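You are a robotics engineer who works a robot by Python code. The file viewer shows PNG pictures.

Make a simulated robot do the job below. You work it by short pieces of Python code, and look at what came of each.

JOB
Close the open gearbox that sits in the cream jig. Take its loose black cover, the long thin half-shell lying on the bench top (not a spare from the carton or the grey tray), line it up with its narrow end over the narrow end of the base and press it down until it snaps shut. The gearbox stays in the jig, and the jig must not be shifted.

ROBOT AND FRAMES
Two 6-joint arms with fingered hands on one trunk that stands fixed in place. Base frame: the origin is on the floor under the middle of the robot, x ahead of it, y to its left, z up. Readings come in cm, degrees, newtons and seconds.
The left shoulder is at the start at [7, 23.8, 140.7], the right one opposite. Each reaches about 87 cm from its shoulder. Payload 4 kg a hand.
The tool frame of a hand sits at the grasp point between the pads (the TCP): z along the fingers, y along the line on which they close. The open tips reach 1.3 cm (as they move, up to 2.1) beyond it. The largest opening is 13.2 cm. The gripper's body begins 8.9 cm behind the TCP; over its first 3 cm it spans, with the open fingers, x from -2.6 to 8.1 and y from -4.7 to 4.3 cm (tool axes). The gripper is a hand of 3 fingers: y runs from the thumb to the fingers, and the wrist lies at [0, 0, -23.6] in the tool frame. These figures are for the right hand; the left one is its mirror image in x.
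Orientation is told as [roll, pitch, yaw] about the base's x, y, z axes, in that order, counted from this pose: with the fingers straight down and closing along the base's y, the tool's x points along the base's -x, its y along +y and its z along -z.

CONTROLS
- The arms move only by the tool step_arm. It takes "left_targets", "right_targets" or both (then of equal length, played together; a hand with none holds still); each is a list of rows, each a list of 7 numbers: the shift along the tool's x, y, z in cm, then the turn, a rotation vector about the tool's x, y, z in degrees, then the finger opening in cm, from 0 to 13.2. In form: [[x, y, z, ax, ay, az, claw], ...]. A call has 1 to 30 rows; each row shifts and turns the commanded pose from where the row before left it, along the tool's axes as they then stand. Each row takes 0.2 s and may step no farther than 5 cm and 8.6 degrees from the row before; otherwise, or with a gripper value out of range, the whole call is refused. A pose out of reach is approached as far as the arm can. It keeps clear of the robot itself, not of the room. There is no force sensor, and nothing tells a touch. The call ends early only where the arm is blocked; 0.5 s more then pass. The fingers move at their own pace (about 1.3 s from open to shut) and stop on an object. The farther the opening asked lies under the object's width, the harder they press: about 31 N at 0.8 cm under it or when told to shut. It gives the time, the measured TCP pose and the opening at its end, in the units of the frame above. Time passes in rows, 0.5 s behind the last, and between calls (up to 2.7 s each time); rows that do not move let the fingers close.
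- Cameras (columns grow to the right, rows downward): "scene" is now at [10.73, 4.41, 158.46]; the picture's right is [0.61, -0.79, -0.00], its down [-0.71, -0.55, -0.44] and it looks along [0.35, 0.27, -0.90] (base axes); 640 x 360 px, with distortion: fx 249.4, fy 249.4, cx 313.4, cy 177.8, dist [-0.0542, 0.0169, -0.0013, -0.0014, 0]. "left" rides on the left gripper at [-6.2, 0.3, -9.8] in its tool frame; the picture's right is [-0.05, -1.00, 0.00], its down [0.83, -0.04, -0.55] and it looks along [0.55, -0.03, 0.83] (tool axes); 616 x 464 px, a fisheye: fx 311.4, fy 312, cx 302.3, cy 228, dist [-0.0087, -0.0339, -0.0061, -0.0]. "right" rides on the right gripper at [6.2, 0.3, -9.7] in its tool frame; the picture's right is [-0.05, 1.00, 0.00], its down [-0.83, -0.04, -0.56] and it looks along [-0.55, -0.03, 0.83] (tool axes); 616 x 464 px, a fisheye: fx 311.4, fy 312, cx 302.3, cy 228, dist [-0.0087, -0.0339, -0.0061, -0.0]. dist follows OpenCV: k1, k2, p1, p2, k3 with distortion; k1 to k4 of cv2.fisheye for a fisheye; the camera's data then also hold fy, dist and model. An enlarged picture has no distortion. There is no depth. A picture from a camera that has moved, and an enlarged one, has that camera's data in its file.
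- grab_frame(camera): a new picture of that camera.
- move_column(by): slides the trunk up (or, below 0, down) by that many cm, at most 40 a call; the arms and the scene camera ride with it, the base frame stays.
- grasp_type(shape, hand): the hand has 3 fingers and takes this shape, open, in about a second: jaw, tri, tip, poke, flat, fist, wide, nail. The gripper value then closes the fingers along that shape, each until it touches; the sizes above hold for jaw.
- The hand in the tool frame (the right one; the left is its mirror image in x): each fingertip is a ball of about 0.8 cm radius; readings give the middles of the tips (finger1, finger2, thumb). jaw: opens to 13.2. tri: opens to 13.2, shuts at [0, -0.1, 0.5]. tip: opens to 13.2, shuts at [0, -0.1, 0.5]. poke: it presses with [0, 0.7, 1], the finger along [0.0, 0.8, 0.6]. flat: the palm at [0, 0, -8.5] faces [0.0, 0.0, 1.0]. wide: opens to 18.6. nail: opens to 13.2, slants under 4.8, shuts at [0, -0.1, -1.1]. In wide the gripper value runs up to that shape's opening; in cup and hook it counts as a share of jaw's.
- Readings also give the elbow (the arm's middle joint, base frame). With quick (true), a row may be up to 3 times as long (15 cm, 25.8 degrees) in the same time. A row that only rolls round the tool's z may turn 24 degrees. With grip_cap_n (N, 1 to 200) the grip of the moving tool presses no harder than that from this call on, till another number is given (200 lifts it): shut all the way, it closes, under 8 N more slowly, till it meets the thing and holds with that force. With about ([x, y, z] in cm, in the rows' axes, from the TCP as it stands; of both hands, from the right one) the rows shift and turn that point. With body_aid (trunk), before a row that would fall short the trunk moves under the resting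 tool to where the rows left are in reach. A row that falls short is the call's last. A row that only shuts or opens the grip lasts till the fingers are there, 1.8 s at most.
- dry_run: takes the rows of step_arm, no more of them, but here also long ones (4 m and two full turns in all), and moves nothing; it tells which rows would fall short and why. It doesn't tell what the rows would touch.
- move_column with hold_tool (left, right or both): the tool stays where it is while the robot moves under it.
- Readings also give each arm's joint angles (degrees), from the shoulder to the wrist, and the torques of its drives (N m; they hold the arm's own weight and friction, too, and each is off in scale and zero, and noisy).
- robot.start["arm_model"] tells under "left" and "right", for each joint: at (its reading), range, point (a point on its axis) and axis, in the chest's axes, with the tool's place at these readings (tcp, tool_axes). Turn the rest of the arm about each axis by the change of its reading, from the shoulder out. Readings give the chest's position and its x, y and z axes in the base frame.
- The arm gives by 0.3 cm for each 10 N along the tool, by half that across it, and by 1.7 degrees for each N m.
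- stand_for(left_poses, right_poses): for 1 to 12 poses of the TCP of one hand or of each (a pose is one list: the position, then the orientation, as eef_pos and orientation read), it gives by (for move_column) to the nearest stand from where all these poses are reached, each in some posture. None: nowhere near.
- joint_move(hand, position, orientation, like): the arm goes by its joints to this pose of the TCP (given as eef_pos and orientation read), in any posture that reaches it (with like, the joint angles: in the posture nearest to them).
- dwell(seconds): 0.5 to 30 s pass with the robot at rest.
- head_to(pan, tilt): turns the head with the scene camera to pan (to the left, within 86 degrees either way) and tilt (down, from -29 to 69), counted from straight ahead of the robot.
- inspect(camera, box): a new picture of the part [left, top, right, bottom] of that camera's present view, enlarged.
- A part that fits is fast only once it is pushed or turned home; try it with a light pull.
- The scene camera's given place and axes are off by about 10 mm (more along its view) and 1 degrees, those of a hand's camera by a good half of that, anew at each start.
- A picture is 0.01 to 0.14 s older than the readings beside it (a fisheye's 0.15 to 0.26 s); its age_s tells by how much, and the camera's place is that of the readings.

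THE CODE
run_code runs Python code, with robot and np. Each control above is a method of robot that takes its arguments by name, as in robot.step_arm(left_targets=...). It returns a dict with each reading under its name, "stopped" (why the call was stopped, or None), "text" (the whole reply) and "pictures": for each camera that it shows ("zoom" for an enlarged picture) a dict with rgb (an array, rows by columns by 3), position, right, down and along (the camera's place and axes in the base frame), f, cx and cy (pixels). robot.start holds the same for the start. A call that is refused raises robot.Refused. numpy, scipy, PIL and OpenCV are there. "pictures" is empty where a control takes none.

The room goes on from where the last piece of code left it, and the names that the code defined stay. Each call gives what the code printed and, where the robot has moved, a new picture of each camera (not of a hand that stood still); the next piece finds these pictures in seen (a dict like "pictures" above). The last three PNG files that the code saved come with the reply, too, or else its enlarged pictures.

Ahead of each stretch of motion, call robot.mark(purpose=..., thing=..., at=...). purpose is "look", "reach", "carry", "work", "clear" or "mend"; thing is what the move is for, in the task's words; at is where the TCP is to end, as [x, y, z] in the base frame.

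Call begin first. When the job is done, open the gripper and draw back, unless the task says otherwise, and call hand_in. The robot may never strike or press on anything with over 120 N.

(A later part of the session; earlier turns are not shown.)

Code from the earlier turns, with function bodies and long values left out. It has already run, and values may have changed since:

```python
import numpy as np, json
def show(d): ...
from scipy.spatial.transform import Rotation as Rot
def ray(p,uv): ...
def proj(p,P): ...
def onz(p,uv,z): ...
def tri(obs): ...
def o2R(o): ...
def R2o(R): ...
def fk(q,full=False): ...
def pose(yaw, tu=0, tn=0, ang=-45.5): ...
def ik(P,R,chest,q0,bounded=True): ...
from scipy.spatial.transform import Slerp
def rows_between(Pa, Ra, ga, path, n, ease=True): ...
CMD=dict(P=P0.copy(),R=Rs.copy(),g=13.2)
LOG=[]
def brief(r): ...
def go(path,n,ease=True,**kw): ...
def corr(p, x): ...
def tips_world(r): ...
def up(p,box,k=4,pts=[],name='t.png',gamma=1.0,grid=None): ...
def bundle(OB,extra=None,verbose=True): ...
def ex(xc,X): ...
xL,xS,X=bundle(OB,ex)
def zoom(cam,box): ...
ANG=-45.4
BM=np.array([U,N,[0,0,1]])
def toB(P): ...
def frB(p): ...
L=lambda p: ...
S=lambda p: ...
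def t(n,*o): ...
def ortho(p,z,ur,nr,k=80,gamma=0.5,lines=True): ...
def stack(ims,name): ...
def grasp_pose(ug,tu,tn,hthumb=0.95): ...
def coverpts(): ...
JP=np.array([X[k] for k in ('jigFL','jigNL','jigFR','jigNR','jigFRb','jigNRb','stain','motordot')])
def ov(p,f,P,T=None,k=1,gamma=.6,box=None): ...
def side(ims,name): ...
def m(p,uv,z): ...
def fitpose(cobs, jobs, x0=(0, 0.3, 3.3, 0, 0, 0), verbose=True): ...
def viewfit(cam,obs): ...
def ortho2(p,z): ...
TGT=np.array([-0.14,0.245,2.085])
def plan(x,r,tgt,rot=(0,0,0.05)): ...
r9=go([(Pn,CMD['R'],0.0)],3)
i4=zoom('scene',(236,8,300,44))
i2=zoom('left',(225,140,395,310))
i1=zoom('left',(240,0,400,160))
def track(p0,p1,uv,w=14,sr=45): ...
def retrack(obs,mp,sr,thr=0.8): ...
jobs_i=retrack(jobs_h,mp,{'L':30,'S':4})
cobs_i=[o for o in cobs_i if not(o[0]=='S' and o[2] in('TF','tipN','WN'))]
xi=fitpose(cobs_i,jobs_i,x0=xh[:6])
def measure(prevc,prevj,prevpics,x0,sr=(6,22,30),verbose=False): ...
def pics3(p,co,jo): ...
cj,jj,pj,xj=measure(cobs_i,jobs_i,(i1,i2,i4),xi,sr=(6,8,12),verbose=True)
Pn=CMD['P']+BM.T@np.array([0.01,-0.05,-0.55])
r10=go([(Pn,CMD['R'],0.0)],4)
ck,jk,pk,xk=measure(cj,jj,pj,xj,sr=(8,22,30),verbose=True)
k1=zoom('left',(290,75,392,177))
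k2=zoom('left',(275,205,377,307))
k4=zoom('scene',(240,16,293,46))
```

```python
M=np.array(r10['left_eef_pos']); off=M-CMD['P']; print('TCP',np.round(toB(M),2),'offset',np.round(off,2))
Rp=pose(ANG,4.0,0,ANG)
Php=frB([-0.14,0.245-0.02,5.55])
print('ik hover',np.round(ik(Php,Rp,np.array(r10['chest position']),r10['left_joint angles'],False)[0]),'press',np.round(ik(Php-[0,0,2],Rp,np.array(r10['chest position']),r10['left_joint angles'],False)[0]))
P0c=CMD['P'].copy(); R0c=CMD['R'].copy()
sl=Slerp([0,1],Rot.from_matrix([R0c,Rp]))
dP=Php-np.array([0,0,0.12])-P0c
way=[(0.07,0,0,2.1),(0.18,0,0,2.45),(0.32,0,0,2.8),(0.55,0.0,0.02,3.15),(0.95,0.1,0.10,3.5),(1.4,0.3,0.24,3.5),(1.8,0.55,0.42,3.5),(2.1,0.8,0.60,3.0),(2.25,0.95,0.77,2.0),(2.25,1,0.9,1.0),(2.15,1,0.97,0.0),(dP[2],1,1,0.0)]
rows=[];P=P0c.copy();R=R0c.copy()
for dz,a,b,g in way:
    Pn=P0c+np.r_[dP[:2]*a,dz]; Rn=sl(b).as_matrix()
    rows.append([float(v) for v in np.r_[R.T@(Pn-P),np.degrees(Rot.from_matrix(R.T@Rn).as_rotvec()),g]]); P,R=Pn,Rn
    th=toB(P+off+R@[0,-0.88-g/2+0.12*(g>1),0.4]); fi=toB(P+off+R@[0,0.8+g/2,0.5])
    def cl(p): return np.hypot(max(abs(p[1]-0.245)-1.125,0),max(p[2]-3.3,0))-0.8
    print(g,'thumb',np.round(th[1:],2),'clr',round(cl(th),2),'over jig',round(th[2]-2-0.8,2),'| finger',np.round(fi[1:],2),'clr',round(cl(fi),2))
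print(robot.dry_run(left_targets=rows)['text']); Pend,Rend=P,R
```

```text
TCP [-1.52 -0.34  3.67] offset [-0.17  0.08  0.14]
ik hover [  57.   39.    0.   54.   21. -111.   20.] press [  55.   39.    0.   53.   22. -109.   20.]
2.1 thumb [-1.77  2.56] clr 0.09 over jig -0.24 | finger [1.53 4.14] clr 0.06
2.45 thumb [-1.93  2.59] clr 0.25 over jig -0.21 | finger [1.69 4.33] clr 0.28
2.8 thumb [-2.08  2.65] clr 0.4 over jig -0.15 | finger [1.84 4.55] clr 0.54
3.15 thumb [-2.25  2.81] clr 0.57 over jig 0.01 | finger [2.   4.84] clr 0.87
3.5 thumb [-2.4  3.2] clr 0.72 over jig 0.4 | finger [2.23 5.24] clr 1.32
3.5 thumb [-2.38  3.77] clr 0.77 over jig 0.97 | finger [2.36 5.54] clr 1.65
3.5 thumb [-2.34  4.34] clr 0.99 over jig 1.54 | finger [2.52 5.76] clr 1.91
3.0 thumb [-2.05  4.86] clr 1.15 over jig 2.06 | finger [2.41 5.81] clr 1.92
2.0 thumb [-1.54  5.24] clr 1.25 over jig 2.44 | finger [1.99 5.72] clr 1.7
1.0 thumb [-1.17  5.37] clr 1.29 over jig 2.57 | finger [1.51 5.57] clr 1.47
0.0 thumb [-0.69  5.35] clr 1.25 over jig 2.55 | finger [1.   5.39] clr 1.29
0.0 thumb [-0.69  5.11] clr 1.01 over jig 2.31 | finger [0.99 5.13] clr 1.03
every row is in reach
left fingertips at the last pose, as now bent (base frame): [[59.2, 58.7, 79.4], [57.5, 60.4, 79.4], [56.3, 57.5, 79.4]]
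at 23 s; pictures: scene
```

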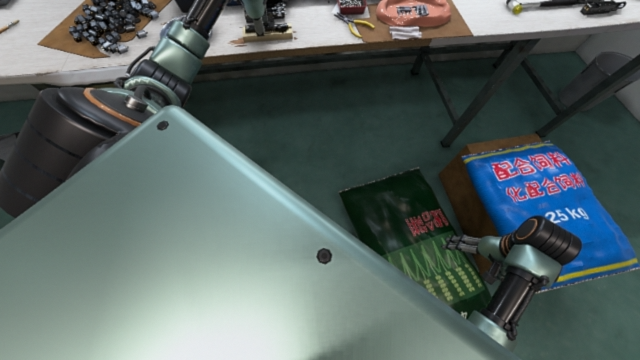

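```python
way=[(0.13,0,0,2.0),(0.31,0,0,2.35),(0.5,0,0,2.7),(0.75,0.0,0.03,3.05),(1.1,0.1,0.12,3.4),(1.5,0.3,0.26,3.4),(1.8,0.55,0.44,3.4),(2.0,0.8,0.62,2.8),(2.05,0.95,0.78,1.9),(2.0,1,0.9,1.0),(1.9,1,0.97,0.0),(dP[2],1,1,0.0)]
rows=[];P=P0c.copy();R=R0c.copy()
for dz,a,b,g in way:
    Pn=P0c+np.r_[dP[:2]*a,dz]; Rn=sl(b).as_matrix()
    rows.append([float(v) for v in np.r_[R.T@(Pn-P),np.degrees(Rot.from_matrix(R.T@Rn).as_rotvec()),g]]); P,R=Pn,Rn
robot.mark(purpose='reach',thing='cover, to press it down',at=[float(v) for v in Php])
r11=robot.step_arm(left_targets=rows)
CMD.update(P=P,R=R,g=0.0); brief(r11); LOG.append(r11)
T=tips_world(r11); print(np.round(toB(T),2))
m4=zoom('scene',(240,16,293,46)); m2=zoom('left',(225,140,395,310)); m1=zoom('left',(240,0,400,160))
ov(m4,lambda p:corr(p,xS+xk[12:]),JP,T,k=3,gamma=.5).save('t1.png')
side([up(m1,(60,0,560,616),2,name=None,gamma=.55),ov(m2,L,JP,T,k=2,box=(60,0,560,616))],'t2.png')
```

```text
stopped None t 25.8 pos [57.15, 58.57, 79.69] ori [4.2, -0.1, -45.5] open 0.0
 tips [[-1.18, 0.57, 0.54], [1.16, 0.44, 0.65], [-0.06, -0.89, 0.46]] 
 q [55.2, 39.9, 0.0, 56.2, 22.6, -111.8, 20.5] tau [14.52, 5.85, 0.42, 5.43, -0.16, -0.07, -0.05] chest [0.22, 0.24, 103.6]
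 cmd [57.33 58.43 79.63] [  4.    0.  -45.4]
[[ 0.81  0.8   5.  ]
 [-1.53  0.68  4.87]
 [-0.31 -0.66  4.97]]
at 26 s; pictures: scene, left, t1.png, t2.png
```

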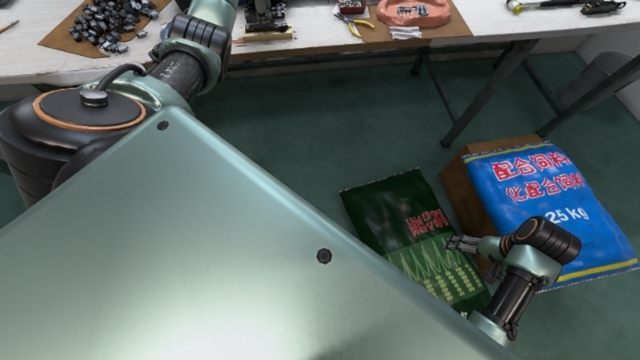

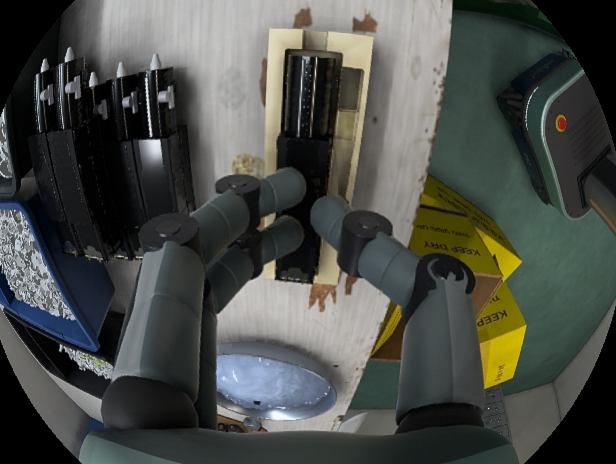

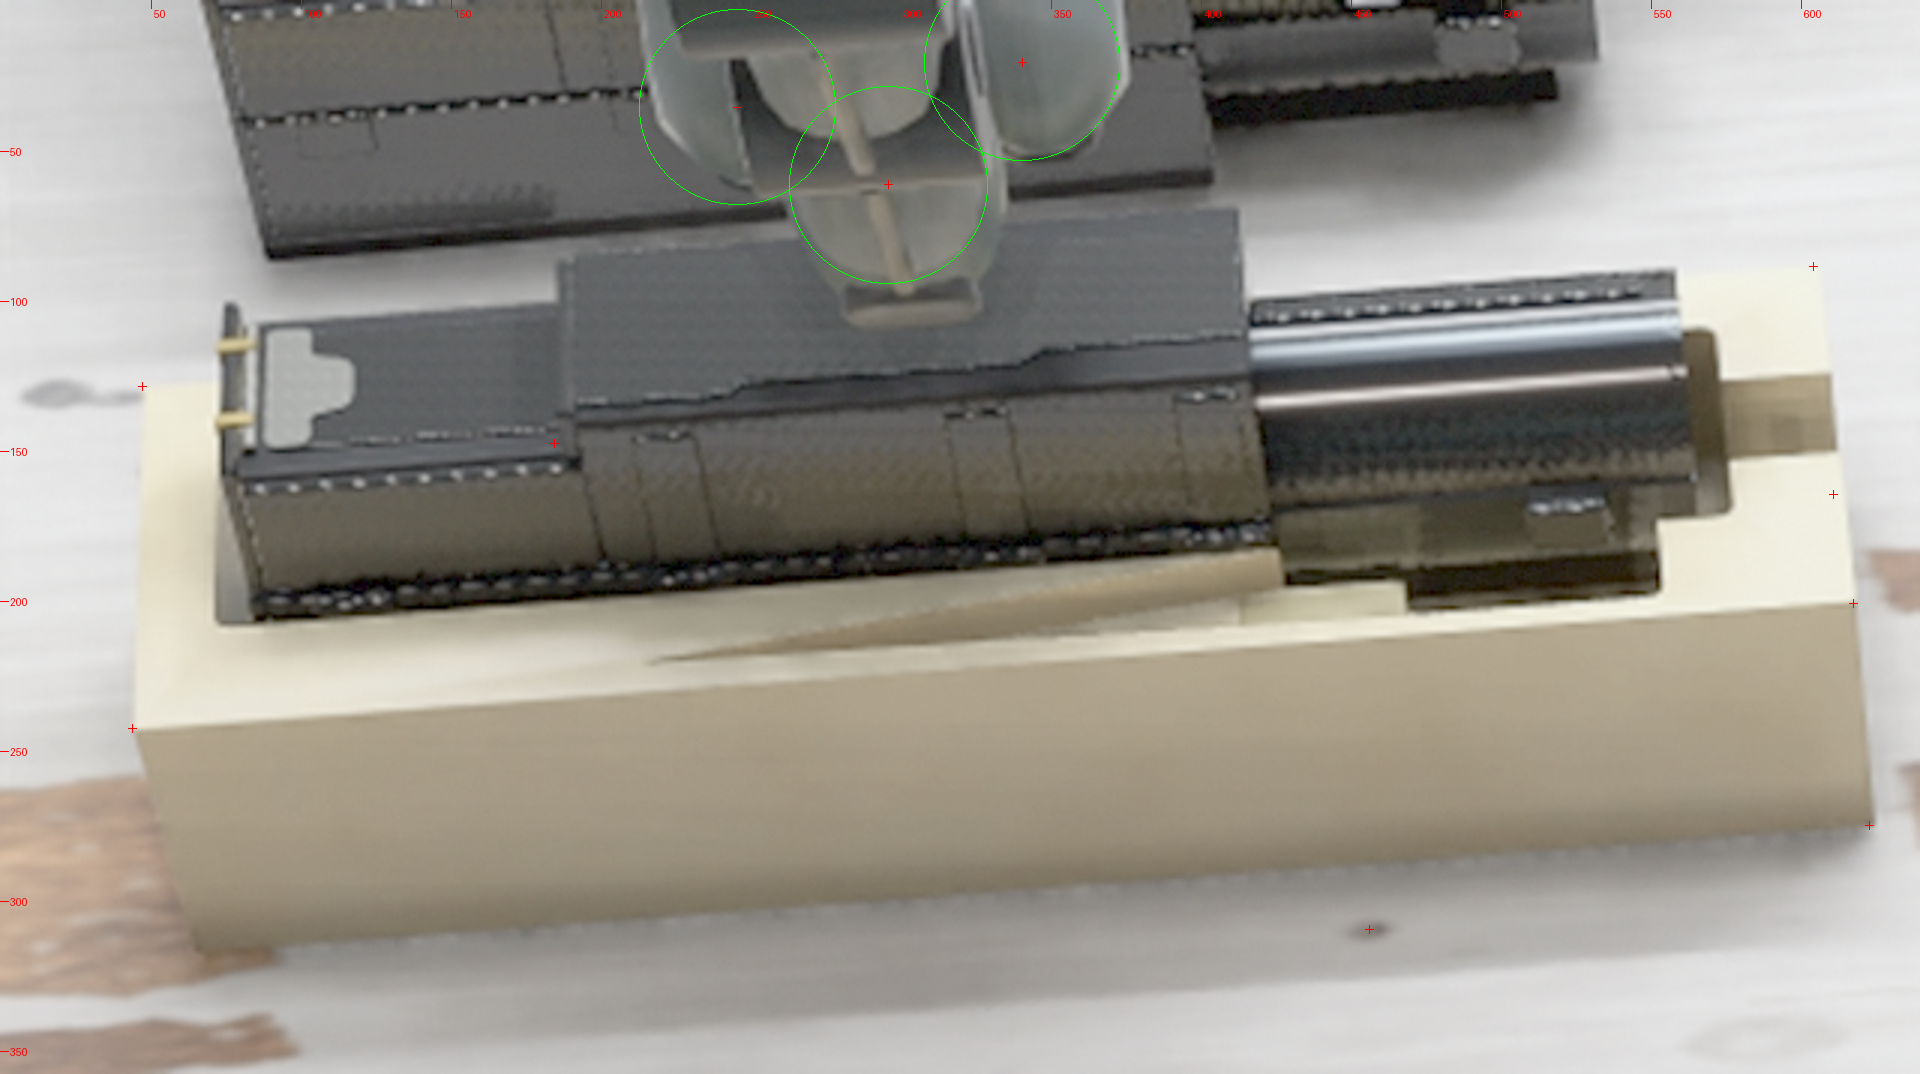

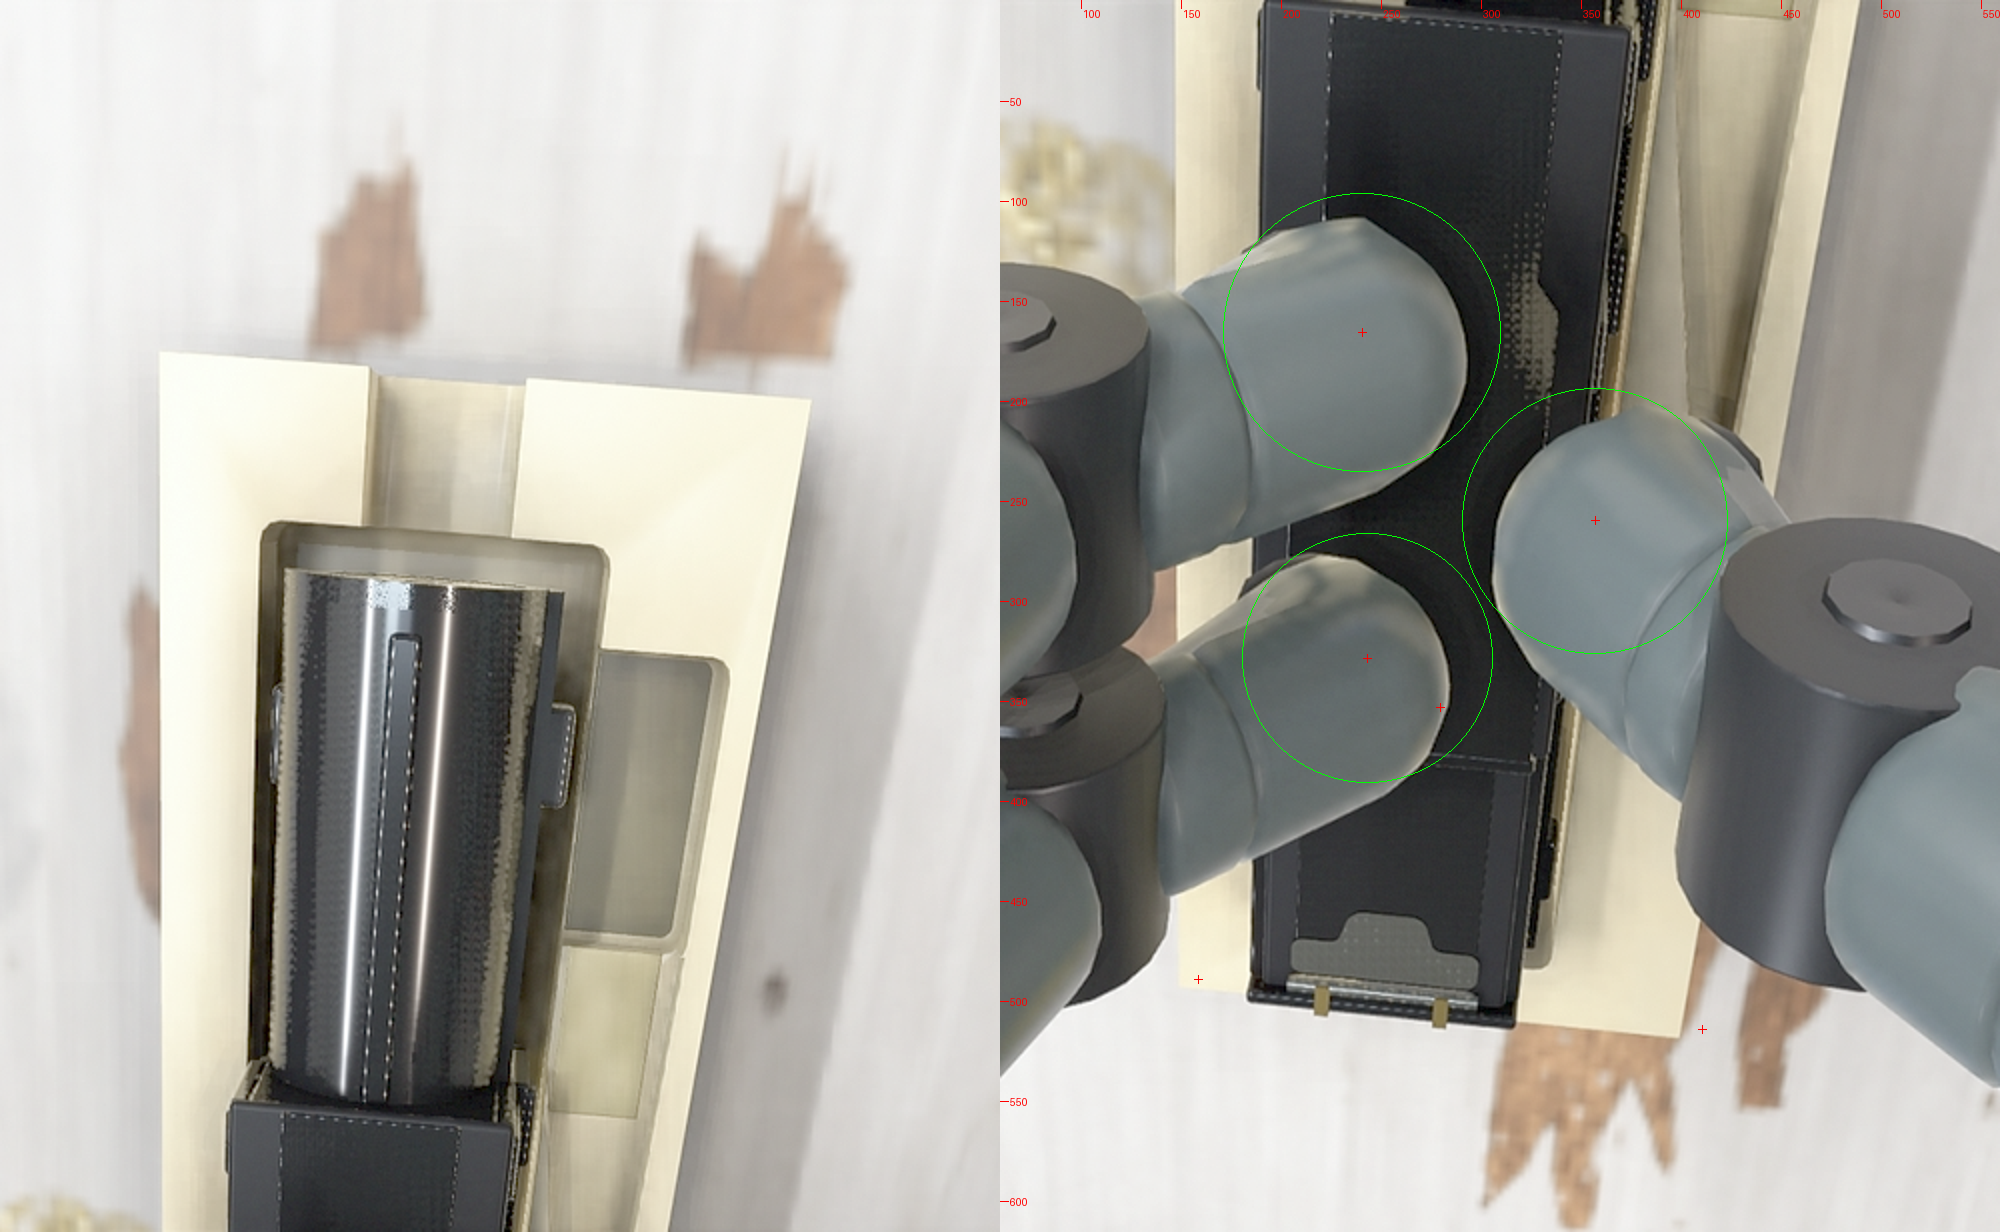

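```python
cm=[('L',m1,'TF',(175,550.5)),('L',m1,'TN',(316,561.5)),('L',m1,'PF',(201.5,556)),('L',m1,'PN',(290.5,564)),('L',m1,'tipF',(202.5,284)),('L',m1,'tipN',(334,295.5)),
('L',m2,'WF',(184,499)),('L',m2,'WN',(317.5,512.5)),('L',m2,'pin1',(221,501)),('L',m2,'pin2',(280,507)),
('S',m4,'WF',(76.3,101)),('S',m4,'pin1',(79,115)),('S',m4,'pin2',(78.3,139.7)),('S',m4,'TF',(412.7,69.3)),('S',m4,'TN',(417.3,124.7)),('S',m4,'BN',(423.3,172.7)),('S',m4,'tipN',(564.7,160.3)),('S',m4,'WNb',(83.7,197.3))]
jm=[('L',m1,'jigFR',(139.5,175.5)),('L',m1,'jigNR',(465.5,200)),('L',m1,'btN',(342.5,296)),('L',m1,'stain',(447.5,495.5)),('L',m2,'jigFL',(149,493)),('L',m2,'jigNL',(400,519)),('L',m2,'bwN',(327.5,474)),
('S',m4,'jigFL',(48.7,129.7)),('S',m4,'jigNL',(45.3,243.7)),('S',m4,'jigFR',(606.7,89.3)),('S',m4,'jigNR',(617.7,200.7)),('S',m4,'jigNRb',(624.3,274.7)),('S',m4,'stain',(456.3,310))]
xm=fitpose(cm,jm,x0=xk[:6]); print('err',np.round(xm[:3]-TGT,2))
for uv in [(79,115),(78.3,139.7),(110,130),(412,130),(400,70),(558,95),(45.3,243.7),(617.7,200.7),(456.3,310),(20,131)]:
    q,sc=track(m4,k4,uv,12,8); print(uv,np.round(np.array(uv)-q,2),round(sc,2))
n1=zoom('left',(265,40,367,142)); up(n1,(60,0,560,616),2,name='t1.png',gamma=.55)
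```

```text
cover u n z roll pitch yaw [-0.14  0.38  2.1   0.4   0.08 -0.07] sd [0.01 0.01 0.03 0.73 0.21 0.11]
dL [ 0.14 -0.09 -0.18  0.05  0.09 -0.11] dS [ 0.06  0.04 -0.13  0.07  0.   -0.  ]
{'LTF': [1.1, -0.4], 'LTN': [0.5, 0.7], 'LPF': [-0.2, -0.0], 'LPN': [0.0, -0.4], 'LtipF': [-1.0, -0.8], 'LtipN': [0.2, -1.9], 'LWF': [-0.3, 1.7], 'LWN': [-0.7, 1.1], 'Lpin1': [-0.1, -0.1], 'Lpin2': [-0.2, -0.4], 'SWF': [-1.6, 0.6], 'Spin1': [-0.9, 1.2], 'Spin2': [-0.7, 1.4], 'STF': [0.7, 2.6], 'STN': [-0.4, 3.2], 'SBN': [-0.3, -0.7], 'StipN': [1.2, -2.2], 'SWNb': [-0.5, -1.6], 'LjigFR': [0.3, 1.6], 'LjigNR': [0.7, -0.2], 'LbtN': [-0.5, 0.7], 'Lstain': [-0.5, -0.1], 'LjigFL': [1.1, 0.1], 'LjigNL': [-0.1, -0.6], 'LbwN': [0.3, -0.5], 'SjigFL': [0.5, -1.2], 'SjigNL': [0.5, -1.4], 'SjigFR': [-0.8, -0.5], 'SjigNR': [1.4, 0.4], 'SjigNRb': [0.1, 0.5], 'Sstain': [1.4, -0.4]}
err [0.   0.14 0.02]
(79, 115) [ 0.52 -3.46] 0.94
(78.3, 139.7) [ 0.37 -4.02] 0.97
(110, 130) [ 0.48 -3.66] 0.98
(412, 130) [-0.58 -2.9 ] 0.9
(400, 70) [ 0.08 -0.75] 0.96
(558, 95) [ 0.19 -2.09] 0.98
(45.3, 243.7) [-0.49 -0.16] 1.0
(617.7, 200.7) [-0.41 -0.15] 0.99
(456.3, 310) [-0.51 -0.16] 0.98
(20, 131) [-0.59 -0.27] 0.99
at 26 s; pictures: t1.png
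```

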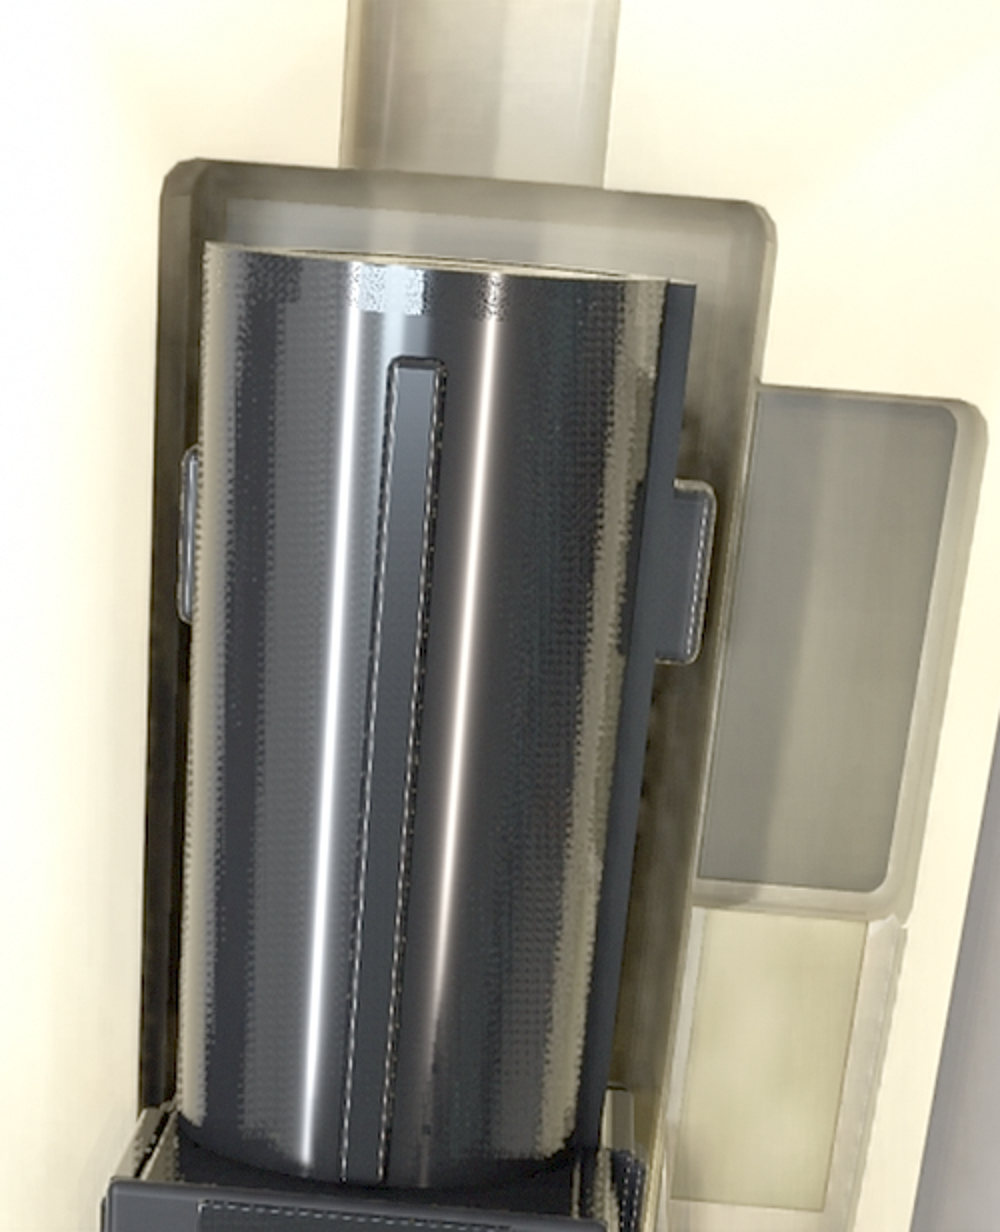

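```python
Pa=CMD['P']+BM.T@np.array([0.08,0.33,-0.45]); Pn=CMD['P']+BM.T@np.array([0.08,0.33,-1.1])
robot.mark(purpose='reach',thing='cover, to press it down',at=[float(v) for v in Pn])
r12=go([(Pa,CMD['R'],0.0),(Pn,CMD['R'],0.0)],5,grip_cap_n=200)
print('moved',np.round(toB(r12['left_eef_pos'])-toB(r11['left_eef_pos']),2)); T=tips_world(r12); print(np.round(toB(T),2))
def check(ref=None):
    ref=ref or m4
    a=zoom('scene',(240,16,293,46)); b=zoom('left',(265,35,375,145)); c=zoom('left',(225,140,395,310))
    st=np.mean([np.array(track(ref,a,uv,12,8)[0])-uv for uv in [(456.3,310),(20,131)]],axis=0)
    print('view shift',np.round(st,2))
    for nm,uv in [('pin1',(79,115)),('pin2',(78.3,139.7)),('label',(110,130)),('TN',(412,130)),('tiptop',(558,100)),('jigNL',(45.3,243.7)),('jigNR',(617.7,200.7)),('base tab',(520,170))]:
        q,sc=track(ref,a,uv,10,10); print(nm,np.round(np.array(q)-uv-st,2),round(sc,2),end='; ')
    up(a,(0,0,640,358),3,name='t1.png',gamma=.5)
    side([up(b,(60,0,560,616),2,name=None,gamma=.55),up(c,(60,0,560,616),2,name=None,gamma=.55)],'t2.png')
    return a,b,c
p12=check()
```

```text
stopped None t 27.3 pos [57.44, 58.65, 78.79] ori [4.2, -0.1, -45.5] open 0.0
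 tips [[-1.22, -0.03, 0.31], [1.22, -0.06, 0.26], [0.0, 0.0, 0.11]] 
 q [55.3, 39.4, 0.0, 54.3, 22.0, -110.0, 20.0] tau [14.52, 6.17, 0.15, 5.63, -0.13, -0.08, -0.09] chest [0.22, 0.25, 103.6]
 cmd [57.63 58.6  78.53] [  4.    0.  -45.4]
moved [ 0.15  0.26 -0.9 ]
[[ 0.99  0.45  4.28]
 [-1.45  0.42  4.32]
 [-0.23  0.47  4.48]]
view shift [-0.08 -0.05]
pin1 [-0.04  0.02] 0.99; pin2 [-0.02  0.11] 1.0; label [-0.07  0.08] 1.0; TN [ 0.16 -0.  ] 0.98; tiptop [-0.05  0.09] 0.96; jigNL [-0.01  0.06] 1.0; jigNR [0.   0.03] 1.0; base tab [-0.11  0.04] 0.99;
at 28 s; pictures: scene, left, t1.png, t2.png
```

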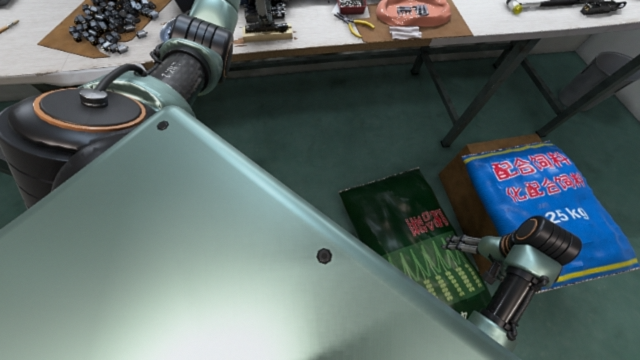

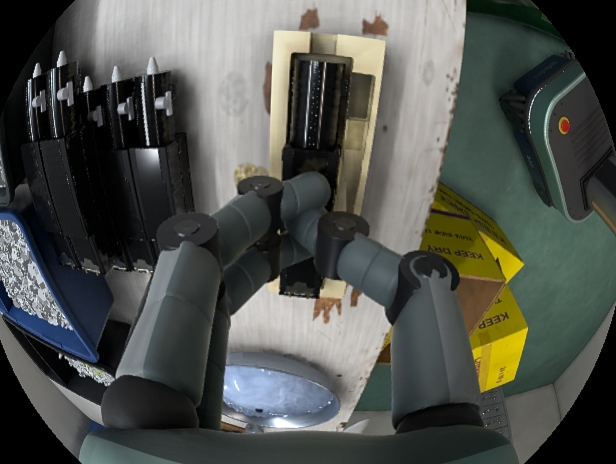

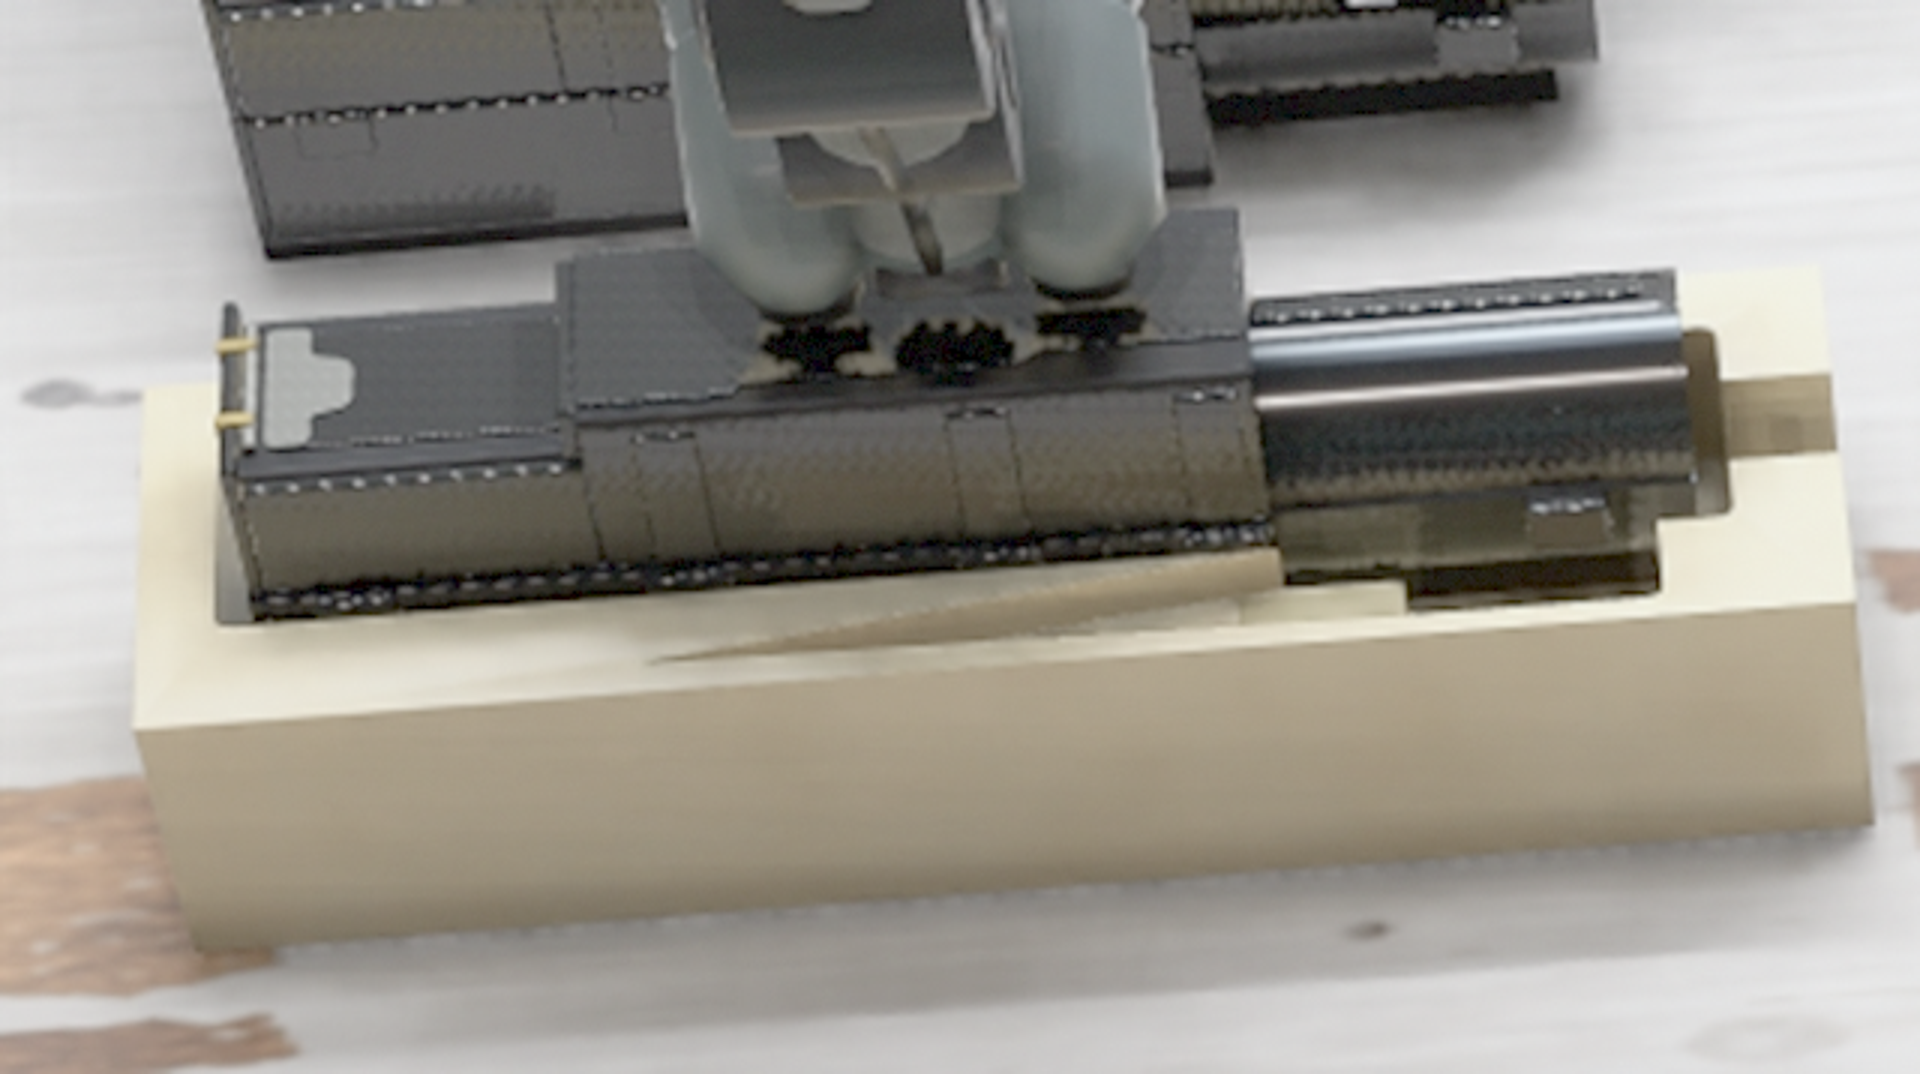

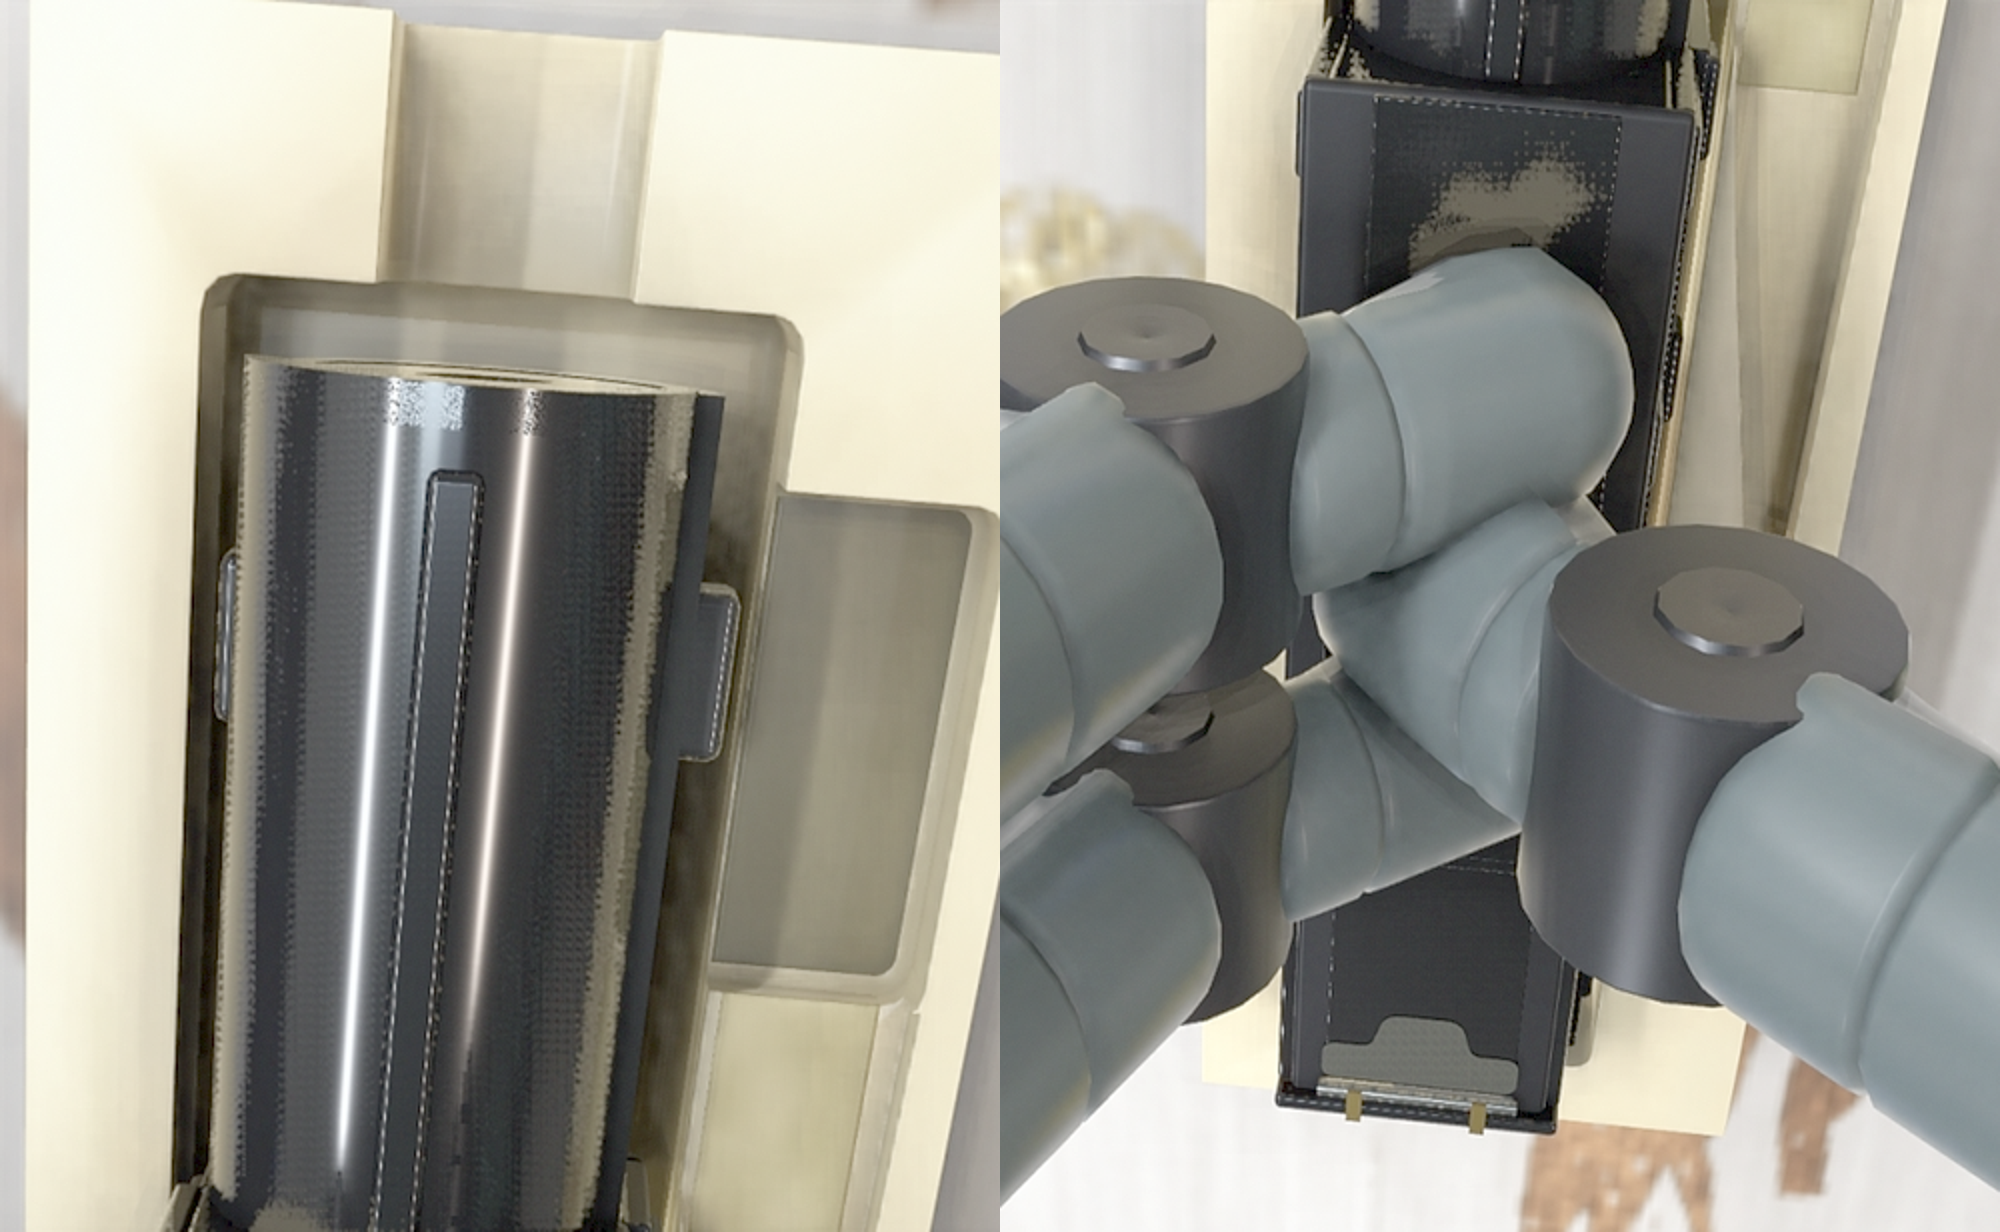

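```python
def steps(ds,g=0.0,**kw):
    rows=[[*map(float,CMD['R'].T@(BM.T@np.array(d,float))),0,0,0,g] for d in ds]
    before=np.array(LOG[-1]['left_eef_pos'])
    r=robot.step_arm(left_targets=rows,**kw); CMD['P']=CMD['P']+BM.T@np.sum(ds,axis=0); CMD['g']=g; LOG.append(r); brief(r)
    print('moved',np.round(toB(r['left_eef_pos'])-toB(before),2),'lag',np.round(toB(r['left_eef_pos'])-toB(CMD['P']),2)); print(np.round(toB(tips_world(r)),2))
    return r
robot.mark(purpose='work',thing='cover: line it up on the base',at=[float(v) for v in CMD['P']+BM.T@np.array([0,-0.15,-0.42])])
r13=steps([(0,0,-0.18),(0,0,-0.15),(0,0,-0.09),(0,-0.07,0),(0,-0.08,0)])
p13=check()
```

```text
stopped None t 29.3 pos [57.5, 58.59, 78.53] ori [4.2, -0.1, -45.5] open 0.0
 tips [[-1.22, -0.03, 0.31], [1.22, -0.06, 0.26], [0.0, 0.0, 0.11]] 
 q [55.2, 39.3, 0.0, 54.1, 21.9, -109.9, 20.0] tau [11.09, 4.73, 0.0, 3.45, -0.02, -0.52, -0.04] chest [0.15, -0.07, 103.69]
 cmd [57.52 58.49 78.11] [  4.    0.  -45.4]
moved [ 0.08  0.   -0.26] lag [-0.08  0.05  0.42]
[[ 1.08  0.45  4.02]
 [-1.36  0.42  4.06]
 [-0.14  0.47  4.22]]
view shift [0.72 1.46]
pin1 [2.31 4.52] 0.97; pin2 [2.21 4.8 ] 0.98; label [2.12 4.66] 0.99; TN [2.4  4.28] 0.88; tiptop [1.74 3.9 ] 0.83; jigNL [0.44 0.44] 1.0; jigNR [-0.31  0.42] 0.99; base tab [0.38 4.16] 0.87;
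at 30 s; pictures: scene, t1.png, t2.png
```

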